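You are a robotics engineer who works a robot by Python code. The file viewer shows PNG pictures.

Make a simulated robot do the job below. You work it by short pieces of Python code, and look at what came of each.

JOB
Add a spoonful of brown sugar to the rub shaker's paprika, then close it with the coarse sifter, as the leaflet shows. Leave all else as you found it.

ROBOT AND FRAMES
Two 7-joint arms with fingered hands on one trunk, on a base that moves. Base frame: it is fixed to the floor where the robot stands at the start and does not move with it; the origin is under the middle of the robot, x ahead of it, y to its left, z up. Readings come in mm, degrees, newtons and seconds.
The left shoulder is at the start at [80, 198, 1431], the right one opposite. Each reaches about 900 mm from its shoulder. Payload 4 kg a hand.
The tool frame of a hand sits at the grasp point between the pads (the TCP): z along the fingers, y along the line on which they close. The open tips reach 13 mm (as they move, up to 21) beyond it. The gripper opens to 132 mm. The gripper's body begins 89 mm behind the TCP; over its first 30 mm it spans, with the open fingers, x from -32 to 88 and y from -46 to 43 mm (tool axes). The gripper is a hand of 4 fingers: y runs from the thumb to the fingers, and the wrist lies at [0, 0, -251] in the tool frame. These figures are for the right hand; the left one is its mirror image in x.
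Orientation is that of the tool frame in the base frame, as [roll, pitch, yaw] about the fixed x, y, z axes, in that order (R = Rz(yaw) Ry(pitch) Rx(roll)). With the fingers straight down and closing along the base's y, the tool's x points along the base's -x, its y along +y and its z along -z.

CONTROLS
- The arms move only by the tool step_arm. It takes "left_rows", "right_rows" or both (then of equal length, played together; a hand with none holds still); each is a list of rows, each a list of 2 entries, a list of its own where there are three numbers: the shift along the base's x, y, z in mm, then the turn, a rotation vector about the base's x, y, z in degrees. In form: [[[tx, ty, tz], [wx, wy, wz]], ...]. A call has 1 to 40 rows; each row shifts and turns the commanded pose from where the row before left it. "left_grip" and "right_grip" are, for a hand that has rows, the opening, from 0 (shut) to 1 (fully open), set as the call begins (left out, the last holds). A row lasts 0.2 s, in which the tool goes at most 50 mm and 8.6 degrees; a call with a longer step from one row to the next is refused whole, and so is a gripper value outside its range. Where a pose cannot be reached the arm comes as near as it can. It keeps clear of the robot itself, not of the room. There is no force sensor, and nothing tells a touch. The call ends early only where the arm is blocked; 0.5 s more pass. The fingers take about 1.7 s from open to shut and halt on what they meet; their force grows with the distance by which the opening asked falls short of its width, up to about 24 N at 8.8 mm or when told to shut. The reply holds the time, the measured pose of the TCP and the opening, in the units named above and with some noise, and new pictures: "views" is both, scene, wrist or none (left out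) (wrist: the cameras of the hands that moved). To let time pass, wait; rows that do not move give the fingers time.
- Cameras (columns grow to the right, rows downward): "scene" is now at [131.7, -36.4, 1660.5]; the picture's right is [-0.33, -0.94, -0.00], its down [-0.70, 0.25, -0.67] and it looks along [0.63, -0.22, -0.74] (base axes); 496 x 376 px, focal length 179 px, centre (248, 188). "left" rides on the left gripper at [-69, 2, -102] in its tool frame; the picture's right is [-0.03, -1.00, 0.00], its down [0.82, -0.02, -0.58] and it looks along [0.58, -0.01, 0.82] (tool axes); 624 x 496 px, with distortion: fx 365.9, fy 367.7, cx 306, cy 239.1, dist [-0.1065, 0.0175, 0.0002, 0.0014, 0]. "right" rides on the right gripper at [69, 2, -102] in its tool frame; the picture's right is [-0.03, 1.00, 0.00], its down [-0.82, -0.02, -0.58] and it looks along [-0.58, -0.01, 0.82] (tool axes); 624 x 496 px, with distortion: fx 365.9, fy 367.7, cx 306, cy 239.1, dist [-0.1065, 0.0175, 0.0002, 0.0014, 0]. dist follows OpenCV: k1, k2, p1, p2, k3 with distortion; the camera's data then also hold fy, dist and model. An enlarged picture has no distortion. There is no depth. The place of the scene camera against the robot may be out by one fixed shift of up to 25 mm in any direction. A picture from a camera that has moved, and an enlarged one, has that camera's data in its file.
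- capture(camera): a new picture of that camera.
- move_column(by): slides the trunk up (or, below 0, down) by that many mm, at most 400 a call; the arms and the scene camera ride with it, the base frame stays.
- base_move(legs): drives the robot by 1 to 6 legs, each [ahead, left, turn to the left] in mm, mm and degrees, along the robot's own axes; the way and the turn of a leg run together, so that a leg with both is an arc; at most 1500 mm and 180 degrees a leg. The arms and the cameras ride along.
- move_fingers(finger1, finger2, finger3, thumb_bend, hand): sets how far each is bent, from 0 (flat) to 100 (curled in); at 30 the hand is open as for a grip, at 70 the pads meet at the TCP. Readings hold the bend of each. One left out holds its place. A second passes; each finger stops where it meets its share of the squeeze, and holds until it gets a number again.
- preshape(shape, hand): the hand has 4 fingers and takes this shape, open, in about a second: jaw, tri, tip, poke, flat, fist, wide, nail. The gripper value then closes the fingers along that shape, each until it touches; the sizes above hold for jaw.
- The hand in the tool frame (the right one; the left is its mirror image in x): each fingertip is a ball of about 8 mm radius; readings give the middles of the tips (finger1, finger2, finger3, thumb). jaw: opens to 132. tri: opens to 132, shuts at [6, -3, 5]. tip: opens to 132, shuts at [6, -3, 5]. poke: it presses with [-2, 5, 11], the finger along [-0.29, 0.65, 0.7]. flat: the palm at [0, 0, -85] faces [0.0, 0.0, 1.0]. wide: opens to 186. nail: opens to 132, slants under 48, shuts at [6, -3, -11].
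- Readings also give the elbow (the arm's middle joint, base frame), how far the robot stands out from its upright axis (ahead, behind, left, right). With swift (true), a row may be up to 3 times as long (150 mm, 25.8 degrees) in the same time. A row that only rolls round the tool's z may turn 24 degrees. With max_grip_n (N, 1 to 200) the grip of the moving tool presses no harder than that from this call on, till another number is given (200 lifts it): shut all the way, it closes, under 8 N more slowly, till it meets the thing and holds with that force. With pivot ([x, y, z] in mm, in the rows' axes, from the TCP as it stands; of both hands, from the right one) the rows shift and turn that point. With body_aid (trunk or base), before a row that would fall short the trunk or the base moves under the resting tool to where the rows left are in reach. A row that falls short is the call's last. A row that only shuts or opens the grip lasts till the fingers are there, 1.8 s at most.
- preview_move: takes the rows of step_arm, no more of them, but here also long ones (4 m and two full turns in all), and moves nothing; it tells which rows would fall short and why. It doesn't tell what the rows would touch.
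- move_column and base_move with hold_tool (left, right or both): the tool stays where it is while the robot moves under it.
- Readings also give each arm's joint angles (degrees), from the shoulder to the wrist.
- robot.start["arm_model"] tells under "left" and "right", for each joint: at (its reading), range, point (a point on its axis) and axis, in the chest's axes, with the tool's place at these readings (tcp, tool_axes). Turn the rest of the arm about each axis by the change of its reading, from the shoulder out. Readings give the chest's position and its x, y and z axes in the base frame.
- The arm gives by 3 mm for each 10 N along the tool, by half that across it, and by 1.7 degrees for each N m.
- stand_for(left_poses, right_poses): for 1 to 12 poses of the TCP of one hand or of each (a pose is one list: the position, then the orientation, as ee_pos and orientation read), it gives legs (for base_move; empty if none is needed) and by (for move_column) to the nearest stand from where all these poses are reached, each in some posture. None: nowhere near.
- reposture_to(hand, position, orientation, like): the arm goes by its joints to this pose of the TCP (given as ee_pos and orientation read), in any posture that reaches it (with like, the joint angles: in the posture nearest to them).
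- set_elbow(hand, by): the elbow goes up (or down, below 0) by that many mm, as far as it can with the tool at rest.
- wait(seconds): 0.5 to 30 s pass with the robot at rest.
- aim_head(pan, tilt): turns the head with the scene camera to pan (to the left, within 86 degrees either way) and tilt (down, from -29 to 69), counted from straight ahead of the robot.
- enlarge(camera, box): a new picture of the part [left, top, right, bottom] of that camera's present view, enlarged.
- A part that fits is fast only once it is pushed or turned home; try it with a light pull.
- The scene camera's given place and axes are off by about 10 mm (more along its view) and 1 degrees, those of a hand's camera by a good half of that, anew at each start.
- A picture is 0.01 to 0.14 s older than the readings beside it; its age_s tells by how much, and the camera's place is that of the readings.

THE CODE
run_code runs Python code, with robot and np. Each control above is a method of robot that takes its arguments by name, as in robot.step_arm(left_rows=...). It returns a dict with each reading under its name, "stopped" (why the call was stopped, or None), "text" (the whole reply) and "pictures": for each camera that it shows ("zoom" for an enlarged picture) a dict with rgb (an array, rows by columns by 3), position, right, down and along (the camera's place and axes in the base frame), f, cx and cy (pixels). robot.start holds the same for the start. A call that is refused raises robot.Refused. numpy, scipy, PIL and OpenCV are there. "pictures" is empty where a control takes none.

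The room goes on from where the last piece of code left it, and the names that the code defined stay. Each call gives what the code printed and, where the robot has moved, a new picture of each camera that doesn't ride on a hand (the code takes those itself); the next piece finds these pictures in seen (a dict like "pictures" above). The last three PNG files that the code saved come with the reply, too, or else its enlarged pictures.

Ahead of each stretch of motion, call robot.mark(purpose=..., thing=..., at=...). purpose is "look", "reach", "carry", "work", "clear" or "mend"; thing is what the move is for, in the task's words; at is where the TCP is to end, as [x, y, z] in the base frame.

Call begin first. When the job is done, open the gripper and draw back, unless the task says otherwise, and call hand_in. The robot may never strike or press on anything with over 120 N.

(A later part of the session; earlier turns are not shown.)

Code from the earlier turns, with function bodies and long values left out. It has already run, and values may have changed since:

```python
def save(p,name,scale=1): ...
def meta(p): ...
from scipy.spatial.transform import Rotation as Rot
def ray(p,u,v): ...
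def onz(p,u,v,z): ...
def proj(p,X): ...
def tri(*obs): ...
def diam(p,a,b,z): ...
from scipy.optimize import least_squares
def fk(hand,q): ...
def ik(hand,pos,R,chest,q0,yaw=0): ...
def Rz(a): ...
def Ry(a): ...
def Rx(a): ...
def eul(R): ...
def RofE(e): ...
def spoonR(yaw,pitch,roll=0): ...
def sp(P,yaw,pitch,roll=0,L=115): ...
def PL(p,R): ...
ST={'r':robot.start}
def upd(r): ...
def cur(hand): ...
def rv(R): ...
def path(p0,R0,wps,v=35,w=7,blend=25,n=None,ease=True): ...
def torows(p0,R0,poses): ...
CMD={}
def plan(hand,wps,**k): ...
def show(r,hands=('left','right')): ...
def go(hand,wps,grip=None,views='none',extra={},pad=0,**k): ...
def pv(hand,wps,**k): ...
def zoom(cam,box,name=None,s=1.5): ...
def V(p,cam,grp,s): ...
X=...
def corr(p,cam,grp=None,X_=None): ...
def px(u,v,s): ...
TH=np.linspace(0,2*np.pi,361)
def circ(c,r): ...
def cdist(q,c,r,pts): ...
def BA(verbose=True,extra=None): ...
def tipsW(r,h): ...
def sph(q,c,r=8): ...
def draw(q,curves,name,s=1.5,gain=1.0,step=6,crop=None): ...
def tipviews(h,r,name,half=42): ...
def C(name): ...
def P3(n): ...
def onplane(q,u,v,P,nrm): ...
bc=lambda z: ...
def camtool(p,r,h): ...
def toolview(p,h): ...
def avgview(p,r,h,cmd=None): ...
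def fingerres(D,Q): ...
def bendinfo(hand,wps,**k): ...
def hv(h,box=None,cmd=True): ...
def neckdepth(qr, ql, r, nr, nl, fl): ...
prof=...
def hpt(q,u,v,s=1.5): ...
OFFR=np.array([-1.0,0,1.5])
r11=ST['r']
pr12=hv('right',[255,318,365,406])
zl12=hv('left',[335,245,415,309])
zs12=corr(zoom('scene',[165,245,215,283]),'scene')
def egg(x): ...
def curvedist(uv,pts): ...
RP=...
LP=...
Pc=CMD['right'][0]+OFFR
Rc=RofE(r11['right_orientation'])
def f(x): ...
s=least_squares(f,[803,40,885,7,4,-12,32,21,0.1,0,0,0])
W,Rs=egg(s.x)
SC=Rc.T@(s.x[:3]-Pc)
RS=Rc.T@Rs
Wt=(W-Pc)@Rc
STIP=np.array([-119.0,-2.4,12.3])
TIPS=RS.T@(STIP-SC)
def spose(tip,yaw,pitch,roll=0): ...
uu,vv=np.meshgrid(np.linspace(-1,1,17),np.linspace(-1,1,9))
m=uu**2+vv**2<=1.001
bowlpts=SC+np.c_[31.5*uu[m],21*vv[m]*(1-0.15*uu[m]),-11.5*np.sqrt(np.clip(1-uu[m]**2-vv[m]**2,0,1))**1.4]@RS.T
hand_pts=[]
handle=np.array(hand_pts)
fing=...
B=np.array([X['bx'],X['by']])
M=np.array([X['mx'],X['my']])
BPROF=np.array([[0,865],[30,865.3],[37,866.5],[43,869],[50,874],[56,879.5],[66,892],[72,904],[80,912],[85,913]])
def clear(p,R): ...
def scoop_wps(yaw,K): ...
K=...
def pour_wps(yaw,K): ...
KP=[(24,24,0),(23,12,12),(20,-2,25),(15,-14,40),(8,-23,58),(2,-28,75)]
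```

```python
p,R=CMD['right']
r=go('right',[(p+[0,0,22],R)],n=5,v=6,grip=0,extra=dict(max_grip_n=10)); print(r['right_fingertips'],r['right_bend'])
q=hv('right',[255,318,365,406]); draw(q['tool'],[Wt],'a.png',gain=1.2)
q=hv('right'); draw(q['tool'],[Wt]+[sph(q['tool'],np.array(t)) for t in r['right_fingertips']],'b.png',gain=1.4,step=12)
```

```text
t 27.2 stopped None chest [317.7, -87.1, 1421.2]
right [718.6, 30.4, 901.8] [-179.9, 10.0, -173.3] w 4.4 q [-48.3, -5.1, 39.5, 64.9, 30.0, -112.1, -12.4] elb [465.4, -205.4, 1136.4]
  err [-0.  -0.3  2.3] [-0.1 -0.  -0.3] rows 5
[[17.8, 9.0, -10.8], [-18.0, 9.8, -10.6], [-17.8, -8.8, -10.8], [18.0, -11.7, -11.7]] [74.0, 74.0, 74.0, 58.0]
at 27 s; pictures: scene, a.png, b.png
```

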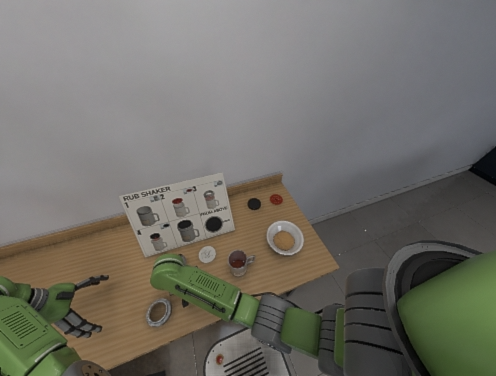

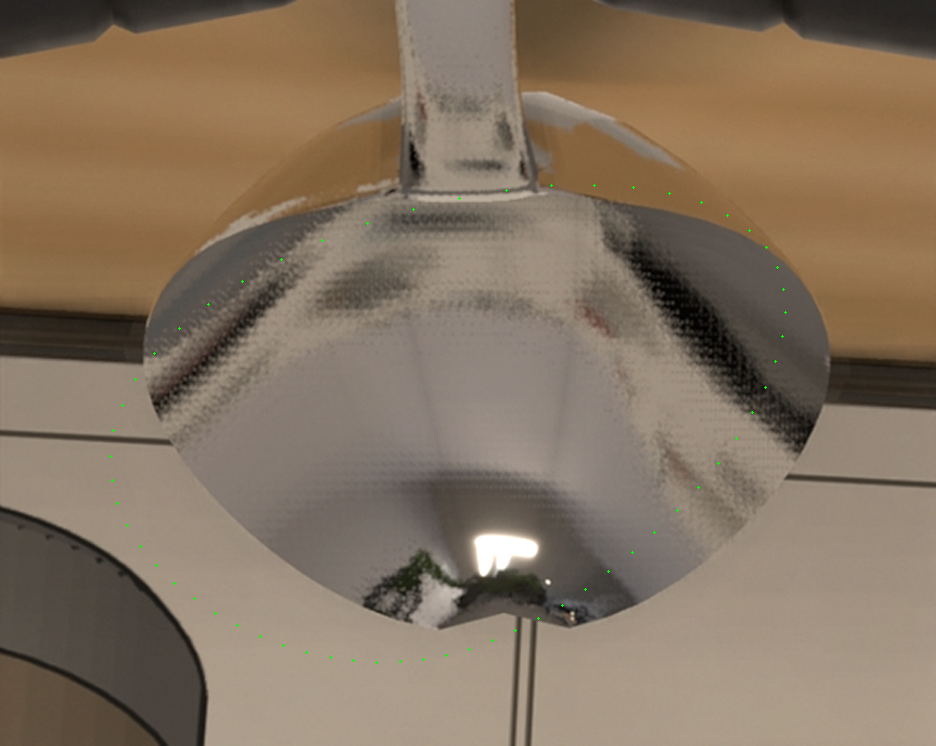

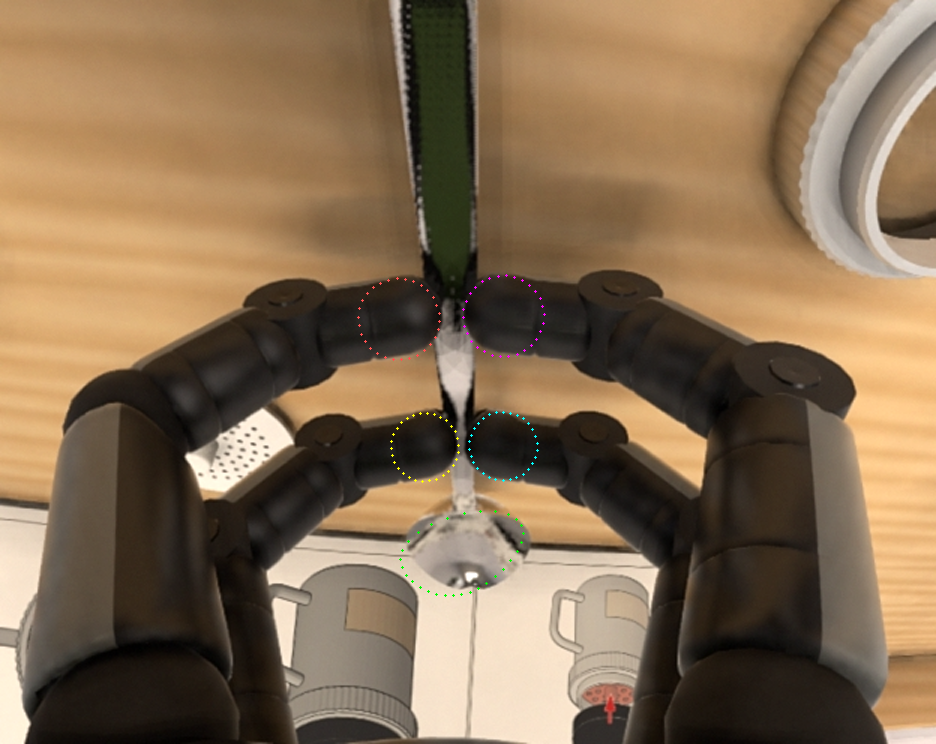

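```python
def eggT(c,Rs_,a=32.0,b=20.5,e=0.17):
    return c+np.c_[a*np.cos(TH),b*np.sin(TH)*(1-e*np.cos(TH)),0*TH]@Rs_.T
def fitspoon(qt,pts,s=1.5):
    piv=np.array([0,0,-4.])
    def mk(x):
        D=Rot.from_rotvec(np.radians(x[:3])).as_matrix(); return piv+D@(SC0-piv)+x[3:6],D@RS0
    def f(x):
        c,R_=mk(x); return np.r_[curvedist(proj(qt,eggT(c,R_)),[np.array(px(*p,s)) for p in pts])/3,x[3:6]/[0.7,0.7,0.7]]
    s_=least_squares(f,np.zeros(6)); print('fit',s_.cost,s_.x); return mk(s_.x)
SC0,RS0=SC.copy(),RS.copy()
qz=hv('right',[255,318,365,406])
SC,RS=fitspoon(qz['tool'],[(400,195),(300,215),(200,255),(150,320),(150,390),(200,485),(280,555),(370,608),(440,629),(575,627),(660,592),(740,535),(805,455),(830,360),(800,280),(720,225),(620,200),(540,190)])
STIP=SC+RS@[31,0,0]; print(SC,STIP,RS.round(3).tolist()); Wt=eggT(SC,RS)
draw(qz['tool'],[Wt],'a.png',gain=1.2)
bowlpts=SC+np.c_[31.5*uu[m],21*vv[m]*(1-0.15*uu[m]),-11.5*np.sqrt(np.clip(1-uu[m]**2-vv[m]**2,0,1))**1.4]@RS.T
ql=hv('left',[300,250,440,361]); p,R=CMD['right']; draw(ql,[p+OFFR+Wt@R.T],'b.png',gain=1.4)
YS=-62; dS=Rz(YS)@[1,0,0]
w1=spose([820,-20,1000],-15,-5); w2=spose([800,-260,1000],-50,8); w3=spose(np.r_[B,0]+dS*-22+[0,0,965],YS,45); w4=spose(np.r_[B,0]+dS*-20+[0,0,900],YS,52)
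wps=[w1,w2,w3,w4]
for pp,RR in path(p,R,wps,v=32,w=6,blend=40): print(pp,clear(pp,RR)['hd'][1].round(),clear(pp,RR)['fg'][1].round(),clear(pp,RR)['sb'][1].round(),end=' | ')
bendinfo('right',wps,v=32,w=6,blend=40); pv('right',wps,v=32,w=6,blend=40)
```

```text
fit 9.414482130239483 [-13.4   0.5   0.    0.4  -0.1   0.3]
[-88.2   1.1   7.8] [-118.6    1.4   13.7] [[-0.982, 0.009, -0.191], [0.01, 1.0, -0.005], [0.191, -0.007, -0.982]]
[717.5  29.  906.4] 164.0 108.0 176.0 | [715.2  25.2 921.4] 161.0 108.0 167.0 | [712.2  20.1 941.3] 156.0 104.0 154.0 | [709.3  14.5 960.9] 148.0 105.0 142.0 | [708.    2.2 975.7] 134.0 102.0 125.0 | [709.  -18.6 984.5] 112.0 85.0 103.0 | [711.5 -45.8 988.9] 86.0 63.0 76.0 | [714.1 -73.3 993.1] 64.0 48.0 55.0 | [ 716.7 -100.9  997.2] 49.0 41.0 43.0 | [ 719.3 -128.4 1001.4] 44.0 41.0 40.0 | [ 721.  -155.2 1005.7] 45.0 41.0 43.0 | [ 720.2 -180.  1010.4] 51.0 47.0 51.0 | [ 716.8 -202.9 1015.4] 55.0 52.0 61.0 | [ 712.7 -225.1 1020.6] 62.0 60.0 70.0 | [ 708.5 -247.3 1025.8] 72.0 70.0 76.0 | [ 704.4 -269.5 1031. ] 86.0 82.0 85.0 | [ 700.2 -291.8 1036.1] 102.0 98.0 98.0 | [ 697.6 -310.5 1033.9] 109.0 105.0 106.0 | [ 697.5 -323.6 1019.7] 105.0 101.0 108.0 | [ 699.6 -328.5  998.6] 92.0 88.0 105.0 | [ 700.7 -330.6  988.2] 86.0 81.0 105.0 | [717.5  29.  906.4] [ -48.3   -5.8   40.2   65.5   29.8 -112.8  -10.5] 0.0
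[715.2  25.2 921.4] [ -49.1   -7.7   42.9   66.9   29.9 -116.    -4.4] 0.0
[712.2  20.1 941.3] [ -50.1   -9.8   46.4   68.3   30.2 -120.4    3.8] 0.0
[709.3  14.5 960.9] [ -51.1  -11.8   50.1   69.    30.8 -124.9   11.9] 0.0
[708.    2.2 975.7] [ -50.6  -14.2   53.7   69.7   32.5 -129.1   18.8] 0.0
[709.  -18.6 984.5] [ -48.2  -17.3   57.2   70.6   35.4 -132.5   23.9] 0.0
[711.5 -45.8 988.9] [ -44.1  -20.8   60.4   71.7   39.  -135.1   27.4] 0.0
[714.1 -73.3 993.1] [ -39.6  -24.1   63.5   72.3   42.6 -137.5   30.4] 0.0
[ 716.7 -100.9  997.2] [ -34.7  -27.1   66.5   72.5   46.1 -139.7   33.1] 0.0
[ 719.3 -128.4 1001.4] [ -29.5  -29.7   69.6   72.2   49.6 -141.9   35.5] 0.0
[ 721.  -155.2 1005.7] [ -23.9  -32.    72.7   71.4   53.6 -144.    37.2] 0.0
[ 720.2 -180.  1010.4] [ -17.6  -34.4   76.1   70.    59.1 -146.2   37.4] 0.0
[ 716.8 -202.9 1015.4] [ -10.5  -36.6   80.1   67.4   66.3 -148.9   36.5] 0.0
[ 712.7 -225.1 1020.6] [  -3.2  -38.2   84.8   62.7   73.9 -152.1   35.5] 0.0
[ 708.5 -247.3 1025.8] [   3.8  -38.9   89.9   55.8   81.4 -155.8   34.9] 0.0
[ 704.4 -269.5 1031. ] [  10.4  -37.7   94.    47.6   90.4 -161.6   36.5] 0.0
[ 700.2 -291.8 1036.1] [  16.3  -34.2   94.    40.8   94.8 -163.    34.7] 13.9
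[ 697.6 -310.5 1033.9] [  21.   -27.9   94.    29.3   96.8 -163.    31.2] 20.7
[ 697.5 -323.6 1019.7] [  24.4  -20.8   94.    16.2   97.7 -163.    27.4] 11.8
[ 699.6 -328.5  998.6] [  26.   -17.4   91.    12.4   98.1 -163.    25.2] 0.0
[ 700.7 -330.6  988.2] [  26.5  -14.7   86.9   12.4   98.1 -162.6   24. ] 0.0
right hand would fall short: row 17, 18 (row 17: joint 3, 6 at its end (1 is at the shoulder); short by 17.0 mm and 4.0 degrees; another posture of the arm reaches the last pose; with body_aid the robot looks for a place from which the rows are in reach)
right fingertips at the last pose, as now bent (base frame): [[705.0, -321.0, 1010.0], [717.0, -345.0, 986.0], [701.0, -353.0, 986.0], [687.0, -330.0, 1010.0]]
at 27 s; pictures: scene, a.png, b.png
```

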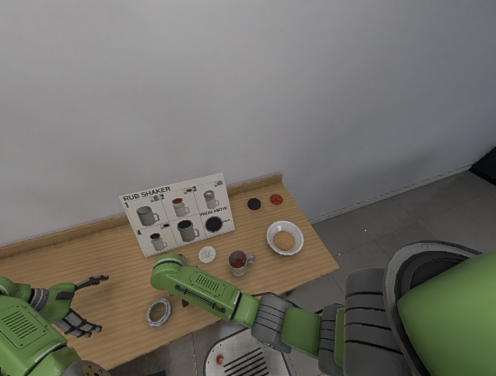

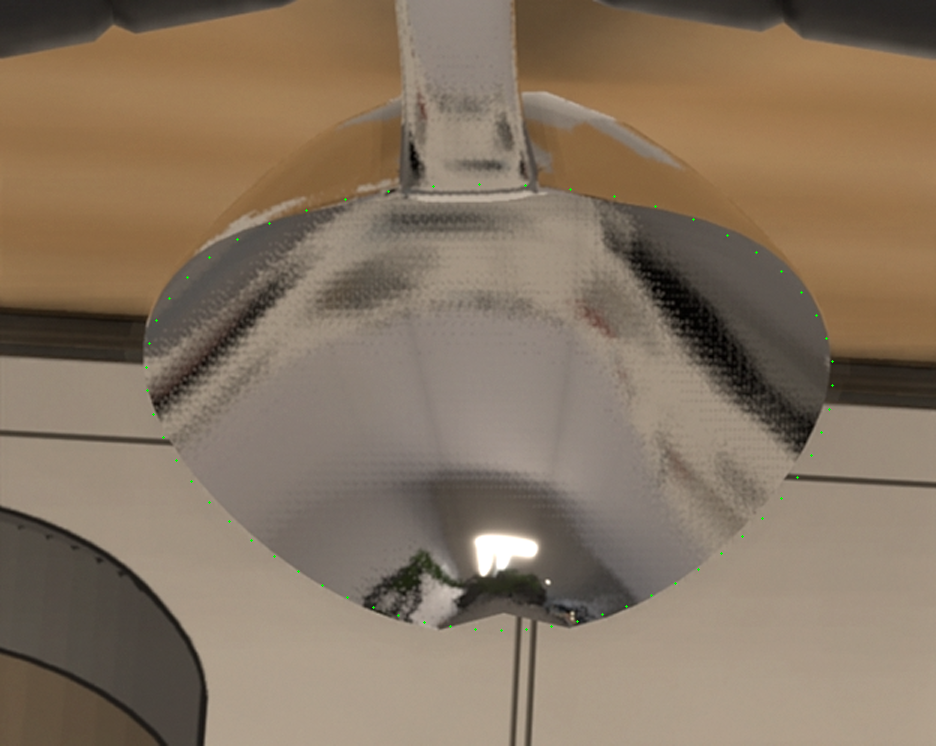

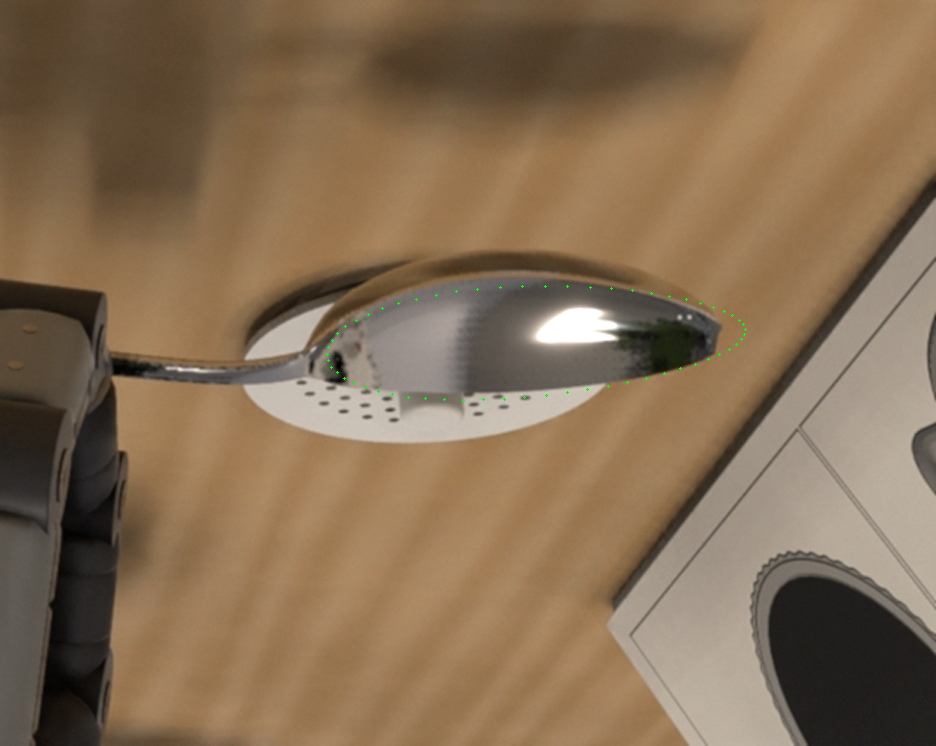

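```python
STIP=np.array([-117.3,1.4,13.5]); SC=STIP-RS@[31,0,0]
bowlpts=SC+np.c_[31*uu[m],21*vv[m]*(1-0.15*uu[m]),-11.5*np.sqrt(np.clip(1-uu[m]**2-vv[m]**2,0,1))**1.4]@RS.T
YS=-90; dS=Rz(YS)@[1,0,0]
w1=spose([825,-30,1000],-22,-8); w2=spose([785,-270,995],-72,5); w3=spose(np.r_[B,0]+dS*-24+[0,0,955],YS,38); w4=spose(np.r_[B,0]+dS*-22+[0,0,897],YS,50)
wps=[w1,w2,w3,w4]
def report(wps,**k):
    q=np.array(ST['r']['right_joint angles']); p,R=CMD['right']
    for pp,RR in path(p,R,wps,**k):
        q,e=ik('right',pp,RR,ST['r']['chest position'],q); c=clear(pp,RR)
        print((pp+RR@STIP).round(0),'bowl',[float(c[n][0]) for n in c],'mug',[int(c[n][1]) for n in c],q.round(0),round(e,1))
report(wps,v=32,w=6,blend=40); pv('right',wps,v=32,w=6,blend=40)
K=[(-22,880,50),(-16,867.5,48),(0,866.5,43),(15,867,38),(28,868,34),(38,870,31),(46,875,28),(53,883,24),(58,895,19),(59,910,13),(55,930,5),(45,950,0)]
q=np.array(ST['r']['right_joint angles'])
for k_,(p,R) in zip(K,scoop_wps(YS,K)):
    q,e=ik('right',p,R,ST['r']['chest position'],q); c=clear(p,R); print(k_,'bowl',[float(c[n][0]) for n in c],'mug',[int(c[n][1]) for n in c],q.round(0),round(e,1))
```

```text
[836.  41. 913.] bowl [355.1, 358.7, 305.1] mug [176, 164, 108] [ -48.   -5.   40.   65.   29. -112.  -11.] 0.0
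[836.  30. 926.] bowl [346.5, 355.8, 304.5] mug [169, 163, 109] [ -49.   -7.   42.   66.   29. -114.   -5.] 0.0
[835.  15. 944.] bowl [335.5, 349.1, 303.3] mug [159, 160, 106] [ -50.   -8.   44.   67.   28. -117.    3.] 0.0
[833.   0. 962.] bowl [325.6, 342.2, 303.8] mug [149, 155, 105] [ -51.   -9.   46.   67.   27. -121.   10.] 0.0
[830. -15. 980.] bowl [317.0, 336.2, 305.8] mug [139, 148, 107] [ -52.   -9.   49.   67.   27. -124.   18.] 0.0
[827. -33. 993.] bowl [304.8, 326.3, 303.6] mug [126, 137, 106] [ -52.  -10.   51.   67.   28. -127.   25.] 0.0
[824. -58. 999.] bowl [285.7, 309.5, 293.5] mug [108, 121, 95] [ -51.  -12.   53.   67.   29. -130.   31.] 0.0
[822. -88. 999.] bowl [259.3, 287.0, 275.6] mug [88, 101, 77] [ -48.  -14.   56.   67.   32. -132.   35.] 0.0
[ 819. -117.  999.] bowl [233.0, 264.4, 257.9] mug [69, 81, 61] [ -45.  -16.   58.   67.   35. -134.   39.] 0.0
[ 815. -146.  998.] bowl [207.6, 242.5, 240.9] mug [53, 64, 48] [ -41.  -18.   61.   67.   37. -136.   43.] 0.0
[ 810. -174.  997.] bowl [183.5, 221.4, 224.6] mug [42, 51, 40] [ -38.  -20.   63.   66.   40. -137.   47.] 0.0
[ 805. -201.  997.] bowl [160.4, 201.0, 209.2] mug [36, 43, 35] [ -34.  -21.   65.   66.   43. -139.   51.] 0.0
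[ 798. -227.  996.] bowl [138.7, 181.7, 194.6] mug [34, 38, 34] [ -31.  -23.   67.   65.   45. -140.   54.] 0.0
[ 791. -252.  995.] bowl [118.7, 163.4, 180.7] mug [37, 36, 34] [ -27.  -24.   70.   64.   48. -141.   57.] 0.0
[ 784. -275.  992.] bowl [99.9, 145.5, 164.7] mug [43, 37, 33] [ -22.  -26.   72.   64.   51. -142.   58.] 0.0
[ 778. -298.  987.] bowl [82.3, 127.8, 148.6] mug [53, 41, 38] [ -15.  -28.   73.   65.   56. -142.   57.] 0.0
[ 772. -320.  980.] bowl [67.5, 111.6, 133.4] mug [64, 46, 44] [  -8.  -30.   75.   66.   61. -142.   55.] 0.0
[ 766. -340.  973.] bowl [57.3, 98.1, 119.3] mug [69, 53, 50] [  -1.  -32.   76.   65.   67. -142.   53.] 0.0
[ 760. -359.  967.] bowl [52.8, 88.1, 107.9] mug [78, 63, 59] [   6.  -32.   78.   63.   74. -144.   51.] 0.0
[ 754. -377.  961.] bowl [52.7, 82.4, 99.8] mug [90, 77, 72] [  13.  -31.   80.   59.   80. -145.   50.] 0.0
[ 750. -390.  949.] bowl [49.3, 74.9, 90.4] mug [98, 86, 83] [  19.  -29.   80.   54.   86. -146.   48.] 0.0
[ 748. -396.  928.] bowl [39.5, 60.9, 75.1] mug [101, 87, 84] [  24.  -26.   77.   50.   91. -147.   45.] 0.0
[ 748. -397.  907.] bowl [27.5, 44.9, 58.8] mug [101, 81, 75] [  27.  -22.   73.   46.   94. -146.   41.] 0.0
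[ 748. -397.  897.] bowl [22.6, 38.1, 51.2] mug [101, 78, 72] [  28.  -21.   71.   45.   95. -146.   40.] 0.0
every row is in reach
right fingertips at the last pose, as now bent (base frame): [[756.0, -308.0, 1002.0], [756.0, -336.0, 980.0], [738.0, -336.0, 980.0], [736.0, -307.0, 1003.0]]
(-22, 880, 50) bowl [14.0, 24.4, 34.2] mug [101, 67, 58] [  28.  -22.   77.   34.   87. -136.   29.] 0.0
(-16, 867.5, 48) bowl [2.3, 17.8, 20.1] mug [106, 57, 49] [  28.  -21.   74.   36.   83. -134.   26.] 0.0
(0, 866.5, 43) bowl [1.1, 22.0, 17.1] mug [118, 54, 50] [  27.  -22.   73.   39.   77. -131.   26.] 0.0
(15, 867, 38) bowl [1.0, 21.3, 19.4] mug [129, 49, 55] [  25.  -23.   72.   42.   71. -129.   25.] 0.0
(28, 868, 34) bowl [1.5, 19.8, 21.6] mug [140, 45, 61] [  24.  -24.   71.   45.   66. -127.   24.] 0.0
(38, 870, 31) bowl [2.7, 18.4, 20.7] mug [148, 43, 67] [  24.  -24.   70.   46.   63. -126.   24.] 0.0
(46, 875, 28) bowl [3.1, 18.9, 17.3] mug [154, 43, 72] [  23.  -25.   70.   48.   60. -125.   24.] 0.0
(53, 883, 24) bowl [4.5, 18.9, 15.5] mug [159, 43, 75] [  21.  -26.   70.   50.   56. -124.   25.] 0.0
(58, 895, 19) bowl [8.1, 20.0, 15.5] mug [162, 42, 76] [  18.  -27.   71.   53.   50. -123.   26.] 0.0
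(59, 910, 13) bowl [14.3, 20.5, 15.5] mug [161, 39, 73] [  14.  -29.   71.   56.   44. -122.   29.] 0.0
(55, 930, 5) bowl [30.4, 20.5, 16.1] mug [156, 35, 55] [   7.  -31.   71.   59.   36. -121.   34.] 0.0
(45, 950, 0) bowl [51.4, 28.8, 26.9] mug [147, 31, 47] [   2.  -32.   72.   59.   32. -123.   39.] 0.0
at 27 s; pictures: scene
```

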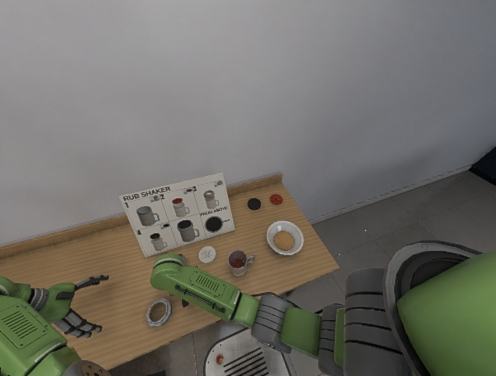

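```python
p,R=CMD['right']; CMD['right']=(p+[-1.0,-0.3,1.6],R); OFFR=np.zeros(3)
robot.mark(purpose='carry',thing='spoon (to the brown sugar)',at=[float(x) for x in w4[0]])
r=go('right',wps,v=32,w=6,blend=40); print(r['right_fingertips'])
q=hv('right'); pr13=q
draw(q,[circ(bc(X['bz']),X['br']),circ(bc(877),50),circ(bc(865),35)],'a.png',gain=1.2)
qz=hv('right',[255,318,365,406]); draw(qz['tool'],[eggT(SC,RS)],'b.png',gain=1.2)
zs13=corr(zoom('scene',[245,205,325,266]),'scene'); p,R=CMD['right']; draw(zs13,[circ(bc(X['bz']),X['br']),p+eggT(SC,RS)@R.T],'c.png',s=2)
```

```text
t 33.0 stopped None chest [317.4, -89.7, 1424.6]
right [748.3, -315.5, 980.0] [-179.1, -38.5, 89.0] w 3.7 q [27.9, -21.6, 72.2, 44.2, 93.1, -144.2, 38.2] elb [475.4, -331.1, 1188.5]
  err [ 0.4 -1.  -1.3] [-0.5  0.1 -0.3] rows 24
[[18.2, 8.7, -12.2], [-18.6, 7.8, -10.4], [-17.8, -8.8, -10.8], [18.0, -11.7, -11.7]]
at 33 s; pictures: scene, a.png, b.png, c.png
```

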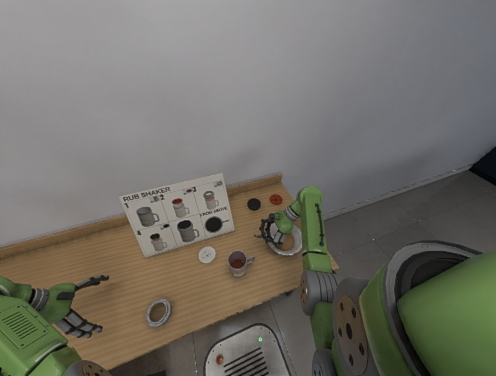

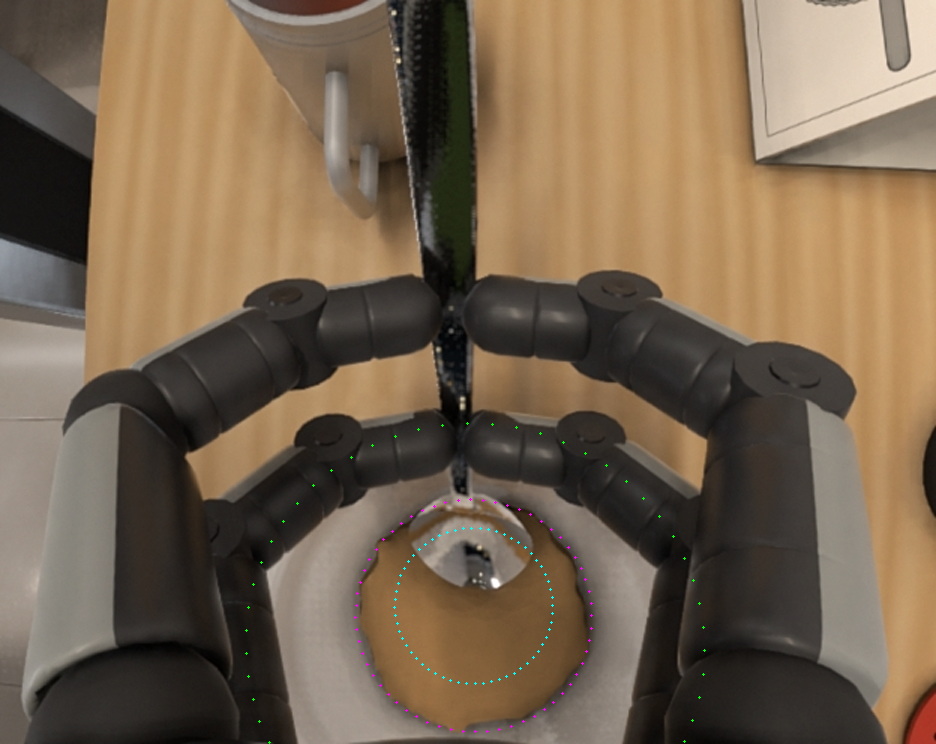

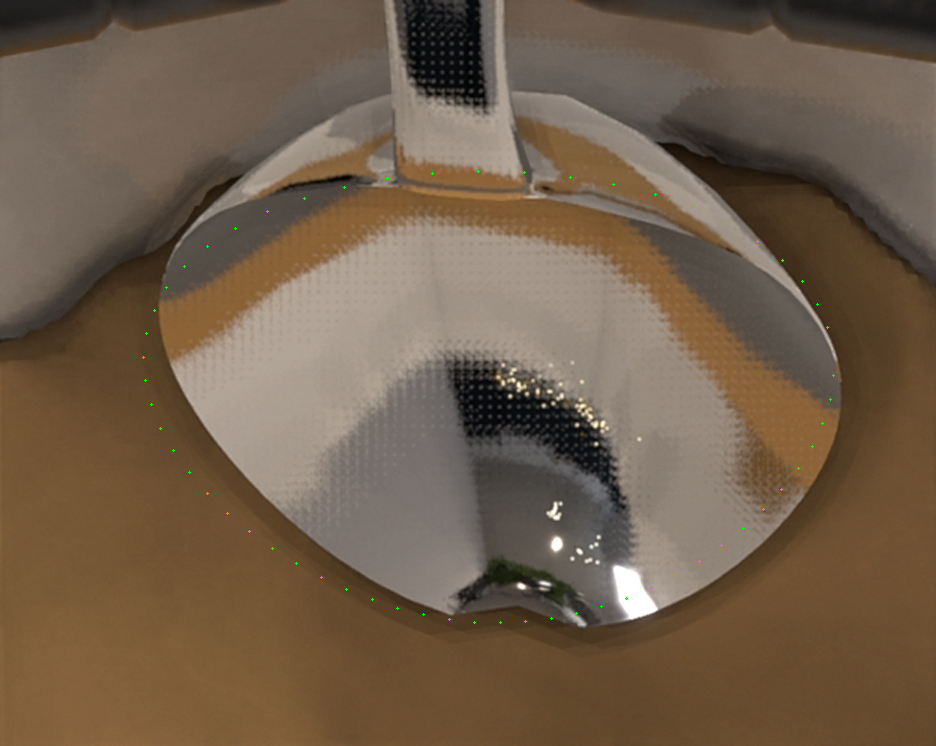

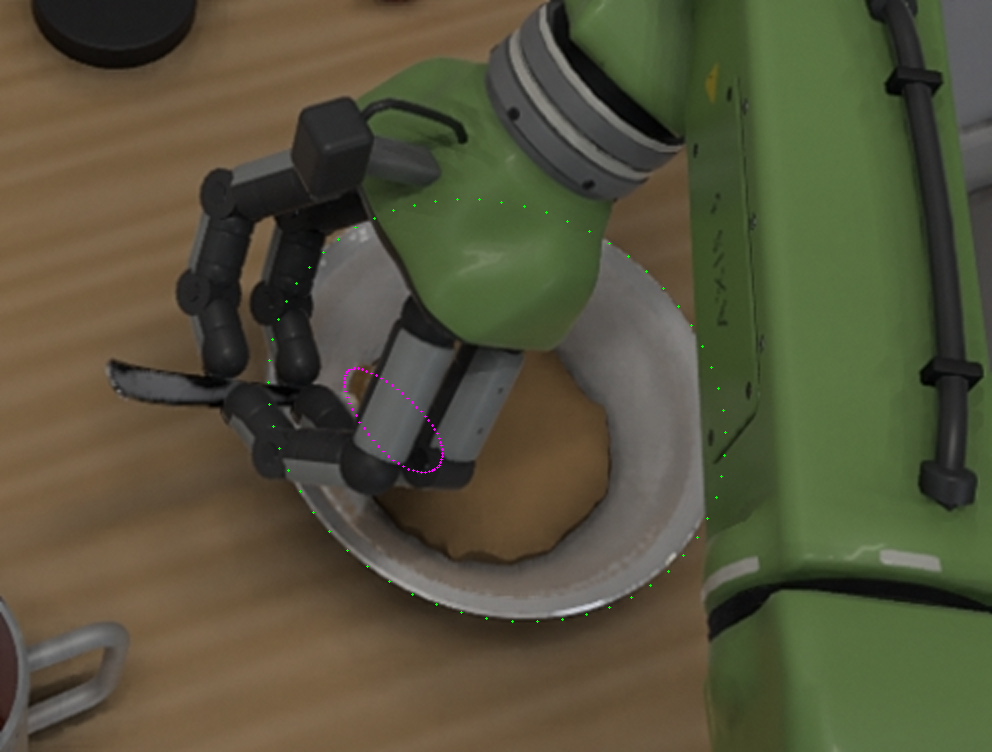

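```python
SC0,RS0=SC.copy(),RS.copy()
SC1,RS1=fitspoon(qz['tool'],[(380,183),(280,190),(195,228),(160,305),(180,385),(240,470),(320,545),(400,595),(455,613),(590,627),(680,600),(760,545),(815,475),(841,390),(815,315),(740,255),(640,215),(545,193)])
print(SC1,SC1+RS1@[31,0,0],RS1.round(3).tolist())
q=hv('right',[255,180,365,320]); draw(q['tool'],[sph(q['tool'],np.array(t)) for t in r['right_fingertips']],'a.png',gain=1.6,step=12)
q=hv('left',[250,380,400,496]); draw(q,[p+eggT(SC,RS)@R.T],'b.png',gain=1.6)
```

```text
fit 14.431761209982037 [-6.9  0.3  0.6 -0.6  0.1 -0.1]
[-87.5   1.7   7.9] [-117.8    2.4   13.9] [[-0.981, -0.003, -0.196], [0.022, 0.992, -0.125], [0.195, -0.127, -0.973]]
at 33 s; pictures: a.png, b.png
```

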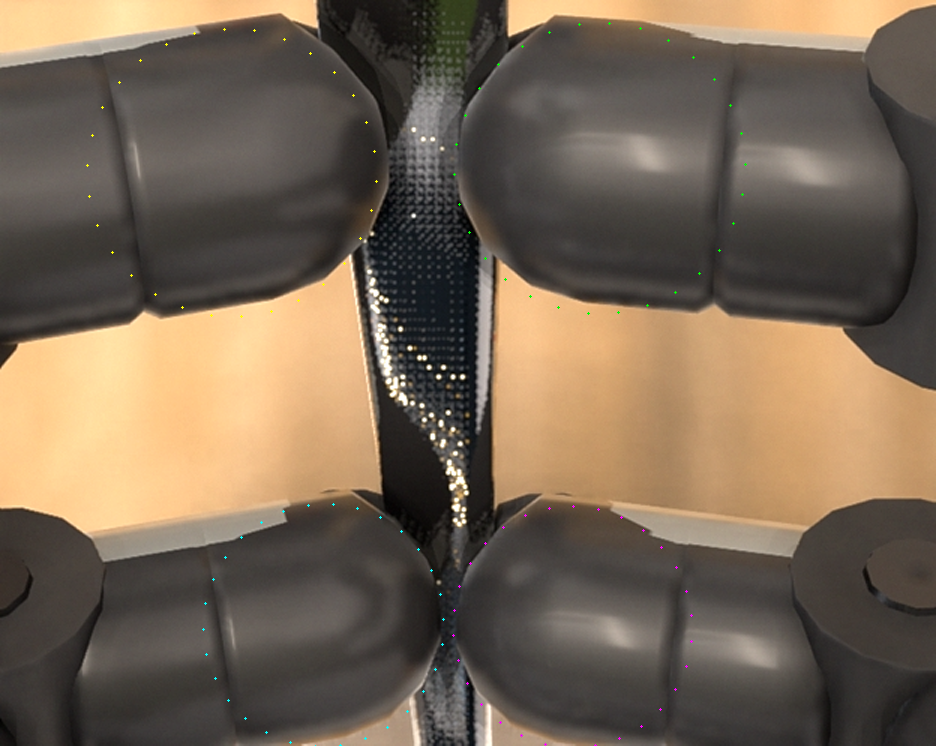

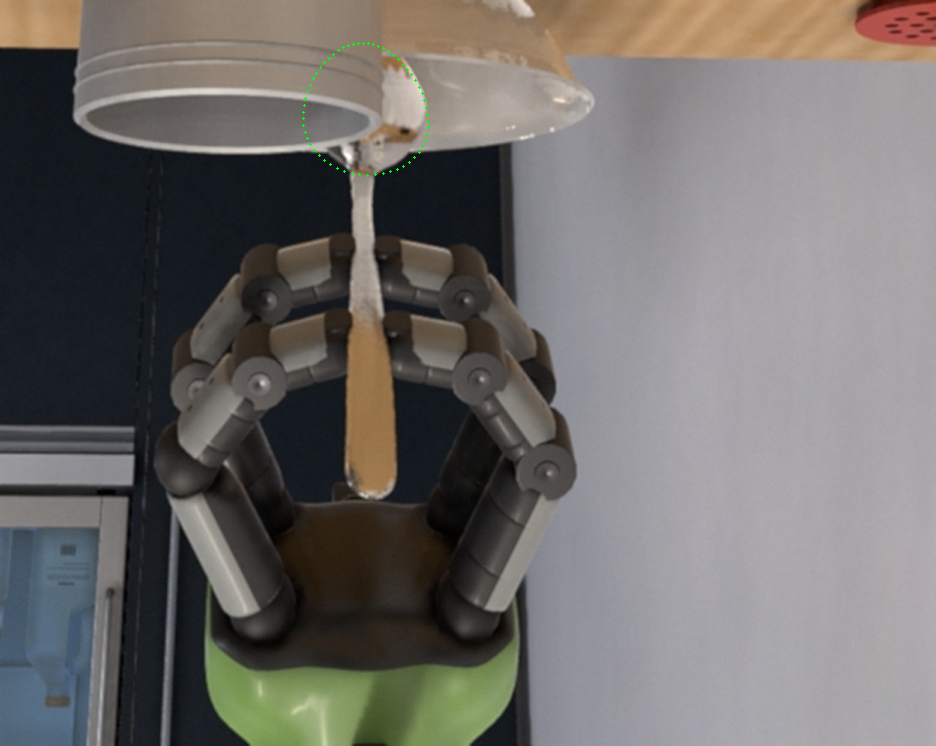

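```python
from scipy.interpolate import PchipInterpolator
RS=RS1; STIP=np.array([-117.5,2.3,13.8]); SC=STIP-RS@[31,0,0]
def spline_poses(origin,yaw,K,T,n):
    f=PchipInterpolator(T,np.array(K,float)); d=Rz(yaw)@[1,0,0]
    return [spose(np.array(origin,float)+d*s+[0,0,z],yaw,th) for s,z,th in f(np.linspace(T[0],T[-1],n+1)[1:])]
def play(hand,poses,extra={},grip=None):
    p0,R0=CMD[hand]; rows=torows(p0,R0,poses); a={hand+'_rows':rows,'views':'none'}; a.update(extra)
    if grip is not None: a[hand+'_grip']=grip
    r=upd(robot.step_arm(**a)); show(r,[hand])
    if r['stopped']: CMD.pop(hand,None); print(r['text'])
    else: CMD[hand]=poses[-1]
    p,R=cur(hand); print('  err',p-poses[-1][0],rv(R@poses[-1][1].T),'rows',len(rows)); return r
K=[(-22,897,50),(-23,880,50),(-17,868,48),(0,866.7,43),(15,867,38),(28,868,34),(38,870,31),(46,875,27),(53,883,22),(58,895,16),(59,909,9),(52,926,2),(42,940,0)]
T=[0,3,6,9,12,15,17.5,20,22.5,25,27.5,30.5,33]
poses=spline_poses(np.r_[B,0],YS,K,T,33)
print([min(float(c[n][0]) for n in ('hd','fg')) for c in [clear(*x) for x in poses]])
print(robot.preview_move(right_rows=torows(*CMD['right'],poses))['text'])
robot.mark(purpose='work',thing='brown sugar (scoop a spoonful)',at=[float(x) for x in poses[-1][0]])
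r=play('right',poses); print(r['right_fingertips'])
q=hv('right'); pr14=q; draw(q,[circ(bc(X['bz']),X['br'])],'a.png',gain=1.2)
qz=hv('right',[245,310,375,413]); draw(qz['tool'],[eggT(SC,RS)],'b.png',gain=1.2)
zs14=corr(zoom('scene',[245,205,325,266]),'scene'); p,R=CMD['right']; draw(zs14,[circ(bc(X['bz']),X['br'])],'c.png',s=2)
```

```text
[31.8, 26.9, 23.1, 19.9, 17.4, 16.7, 18.1, 16.4, 15.2, 15.1, 15.4, 15.0, 15.4, 16.1, 16.9, 17.8, 17.6, 17.4, 16.5, 14.4, 12.4, 10.6, 9.0, 7.8, 6.7, 5.2, 3.8, 3.1, 4.0, 6.7, 9.4, 13.4, 19.3]
every row is in reach
right fingertips at the last pose, as now bent (base frame): [[758.0, -324.0, 937.0], [757.0, -359.0, 943.0], [740.0, -359.0, 946.0], [738.0, -323.0, 939.0]]
t 40.0 stopped None chest [317.1, -88.6, 1423.5]
right [748.2, -343.9, 929.0] [-172.9, 11.7, 90.1] w 3.9 q [1.0, -21.1, 60.4, 60.2, 38.0, -134.6, 47.0] elb [470.2, -288.4, 1162.3]
  err [ 0.9 -0.7 -1.7] [-0.4 -0.2 -0. ] rows 33
[[18.2, 8.7, -12.2], [-18.6, 7.8, -10.4], [-17.8, -8.8, -10.8], [18.0, -11.0, -11.9]]
at 41 s; pictures: scene, a.png, b.png, c.png
```

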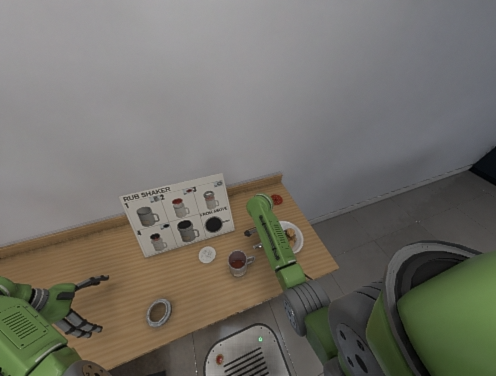

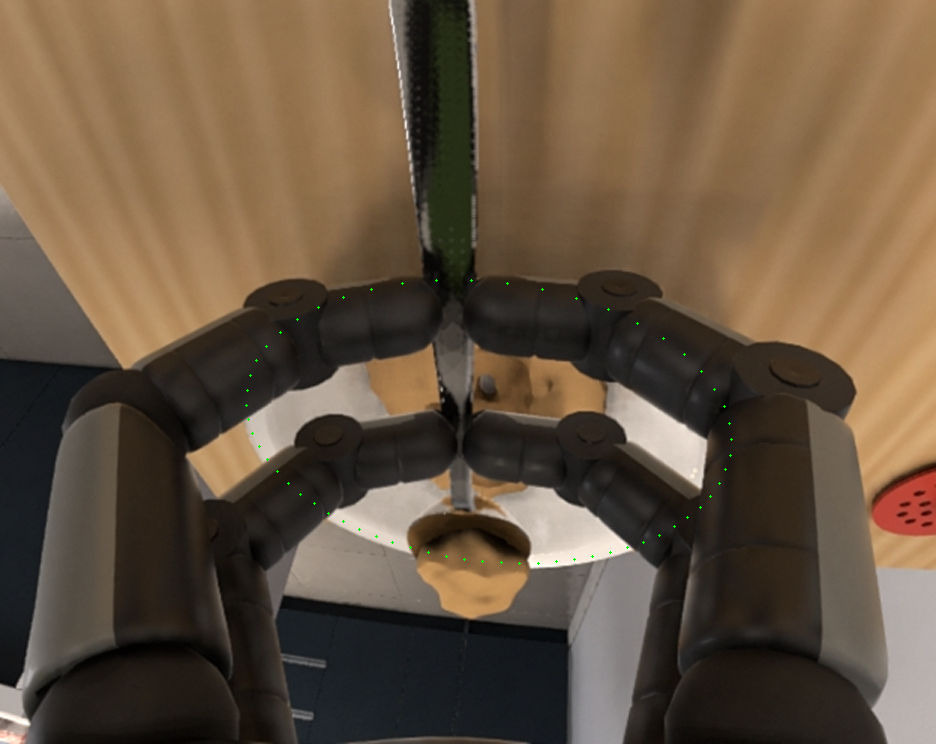

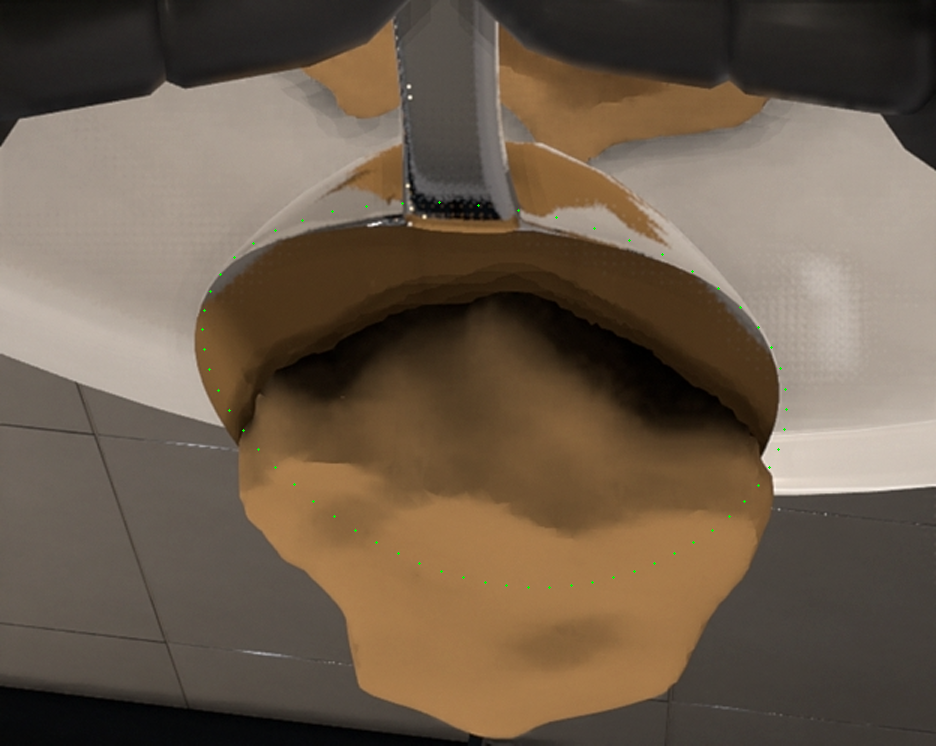

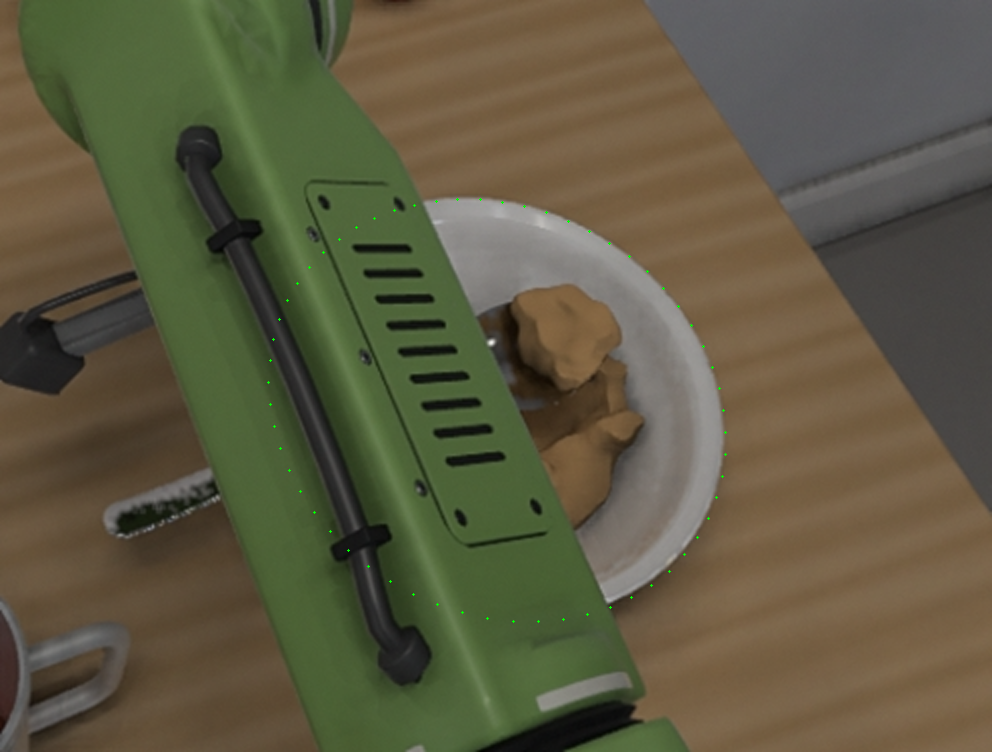

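```python
p,R=CMD['right']
q=hv('left',[270,380,370,460]); draw(q,[p+eggT(SC,RS)@R.T],'a.png',gain=1.6)
q=corr(zoom('scene',[272,220,304,244]),'scene'); draw(q,[p+eggT(SC,RS)@R.T],'b.png',s=2,gain=1.2)
bowlpts=SC+np.c_[31*uu[m],21*vv[m]*(1-0.15*uu[m]),-11.5*np.sqrt(np.clip(1-uu[m]**2-vv[m]**2,0,1))**1.4]@RS.T
w1=spose(np.r_[B,0]+dS*25+[0,0,985],YS,-6); w2=spose([738,-360,1018],YS,-6); w3=spose([712,-230,1018],YS,-5); w4=spose(np.r_[M,963]+dS*8+[0,0,32],YS,-2)
wps=[w1,w2,w3,w4]
report(wps,v=20,w=2,blend=30); pv('right',wps,v=20,w=2,blend=30)
KP=[(8,32,-2),(8,18,6),(8,7,17),(7,-4,30),(5,-17,45),(1,-27,60),(-3,-32,75)]
q=np.array(ST['r']['right_joint angles'])
for k_,(p_,R_) in zip(KP,pour_wps(YS,KP)):
    q,e=ik('right',p_,R_,ST['r']['chest position'],q); c=clear(p_,R_); print(k_,'mug',[float(c[n][1]) for n in c],q.round(0),round(e,1))
```

```text
[ 748. -459.  945.] bowl [51.3, 23.1, 24.1] mug [142, 30, 41] [   1.  -21.   61.   59.   38. -136.   48.] 0.0
[ 748. -455.  956.] bowl [61.6, 31.2, 31.5] mug [139, 29, 45] [  -1.  -21.   62.   59.   38. -138.   50.] 0.0
[ 748. -449.  970.] bowl [72.2, 41.9, 42.0] mug [135, 30, 47] [  -3.  -22.   64.   59.   38. -140.   53.] 0.0
[ 747. -440.  982.] bowl [74.1, 53.2, 54.5] mug [129, 31, 43] [  -5.  -23.   67.   58.   39. -142.   57.] 0.0
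[ 746. -426.  991.] bowl [75.3, 65.1, 64.0] mug [120, 22, 38] [  -7.  -23.   69.   56.   40. -144.   61.] 0.0
[ 744. -409.  999.] bowl [76.2, 76.9, 72.8] mug [108, 7, 36] [ -10.  -24.   72.   54.   42. -146.   65.] 0.0
[ 742. -391. 1006.] bowl [79.3, 86.4, 84.8] mug [97, 8, 35] [ -13.  -25.   75.   52.   44. -148.   69.] 0.0
[ 739. -374. 1012.] bowl [84.0, 95.4, 98.6] mug [88, 12, 27] [ -15.  -25.   78.   50.   46. -150.   73.] 0.0
[ 737. -355. 1016.] bowl [88.8, 105.2, 112.3] mug [80, 17, 24] [ -18.  -26.   80.   47.   47. -151.   77.] 0.0
[ 733. -337. 1018.] bowl [93.8, 115.5, 126.1] mug [73, 21, 24] [ -21.  -25.   82.   45.   48. -151.   80.] 0.0
[ 730. -318. 1018.] bowl [99.4, 126.7, 140.2] mug [63, 24, 25] [ -23.  -25.   83.   43.   49. -151.   83.] 0.0
[ 726. -299. 1018.] bowl [106.9, 139.5, 155.3] mug [52, 26, 25] [ -26.  -24.   83.   41.   50. -151.   86.] 0.0
[ 722. -281. 1018.] bowl [116.3, 153.6, 171.2] mug [44, 32, 27] [ -28.  -23.   84.   39.   51. -151.   89.] 0.0
[ 718. -262. 1018.] bowl [127.5, 168.7, 187.4] mug [41, 36, 36] [ -31.  -21.   84.   36.   51. -151.   91.] 0.0
[ 715. -243. 1017.] bowl [139.1, 183.8, 203.6] mug [39, 41, 41] [ -33.  -19.   84.   34.   52. -150.   93.] 0.0
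[ 712. -225. 1013.] bowl [149.9, 197.9, 218.9] mug [38, 43, 38] [ -35.  -17.   82.   33.   52. -149.   95.] 0.0
[ 710. -207. 1006.] bowl [159.8, 211.3, 233.5] mug [33, 39, 41] [ -37.  -15.   80.   32.   52. -147.   95.] 0.0
[ 708. -194.  998.] bowl [166.9, 221.0, 244.1] mug [24, 34, 47] [ -38.  -13.   78.   32.   52. -146.   95.] 0.0
[ 708. -188.  995.] bowl [170.6, 225.7, 249.2] mug [20, 34, 51] [ -38.  -13.   77.   32.   51. -145.   95.] 0.0
every row is in reach
right fingertips at the last pose, as now bent (base frame): [[717.0, -51.0, 987.0], [716.0, -86.0, 995.0], [699.0, -85.0, 997.0], [697.0, -50.0, 990.0]]
(8, 32, -2) mug [20.2, 34.5, 51.3] [ -38.  -13.   78.   32.   51. -144.   95.] 0.0
(8, 18, 6) mug [11.6, 29.9, 51.0] [ -35.  -18.   80.   39.   54. -140.   89.] 0.0
(8, 7, 17) mug [8.2, 29.3, 52.0] [ -29.  -26.   82.   47.   60. -136.   82.] 0.0
(7, -4, 30) mug [6.5, 29.3, 52.6] [ -20.  -33.   83.   55.   69. -132.   72.] 0.0
(5, -17, 45) mug [5.4, 27.6, 50.9] [  -9.  -37.   82.   59.   82. -130.   62.] 0.0
(1, -27, 60) mug [7.0, 27.9, 50.9] [   3.  -38.   80.   56.   98. -132.   53.] 0.0
(-3, -32, 75) mug [10.7, 32.5, 54.9] [  12.  -35.   78.   47.  116. -139.   48.] 0.0
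at 41 s; pictures: scene, a.png, b.png
```

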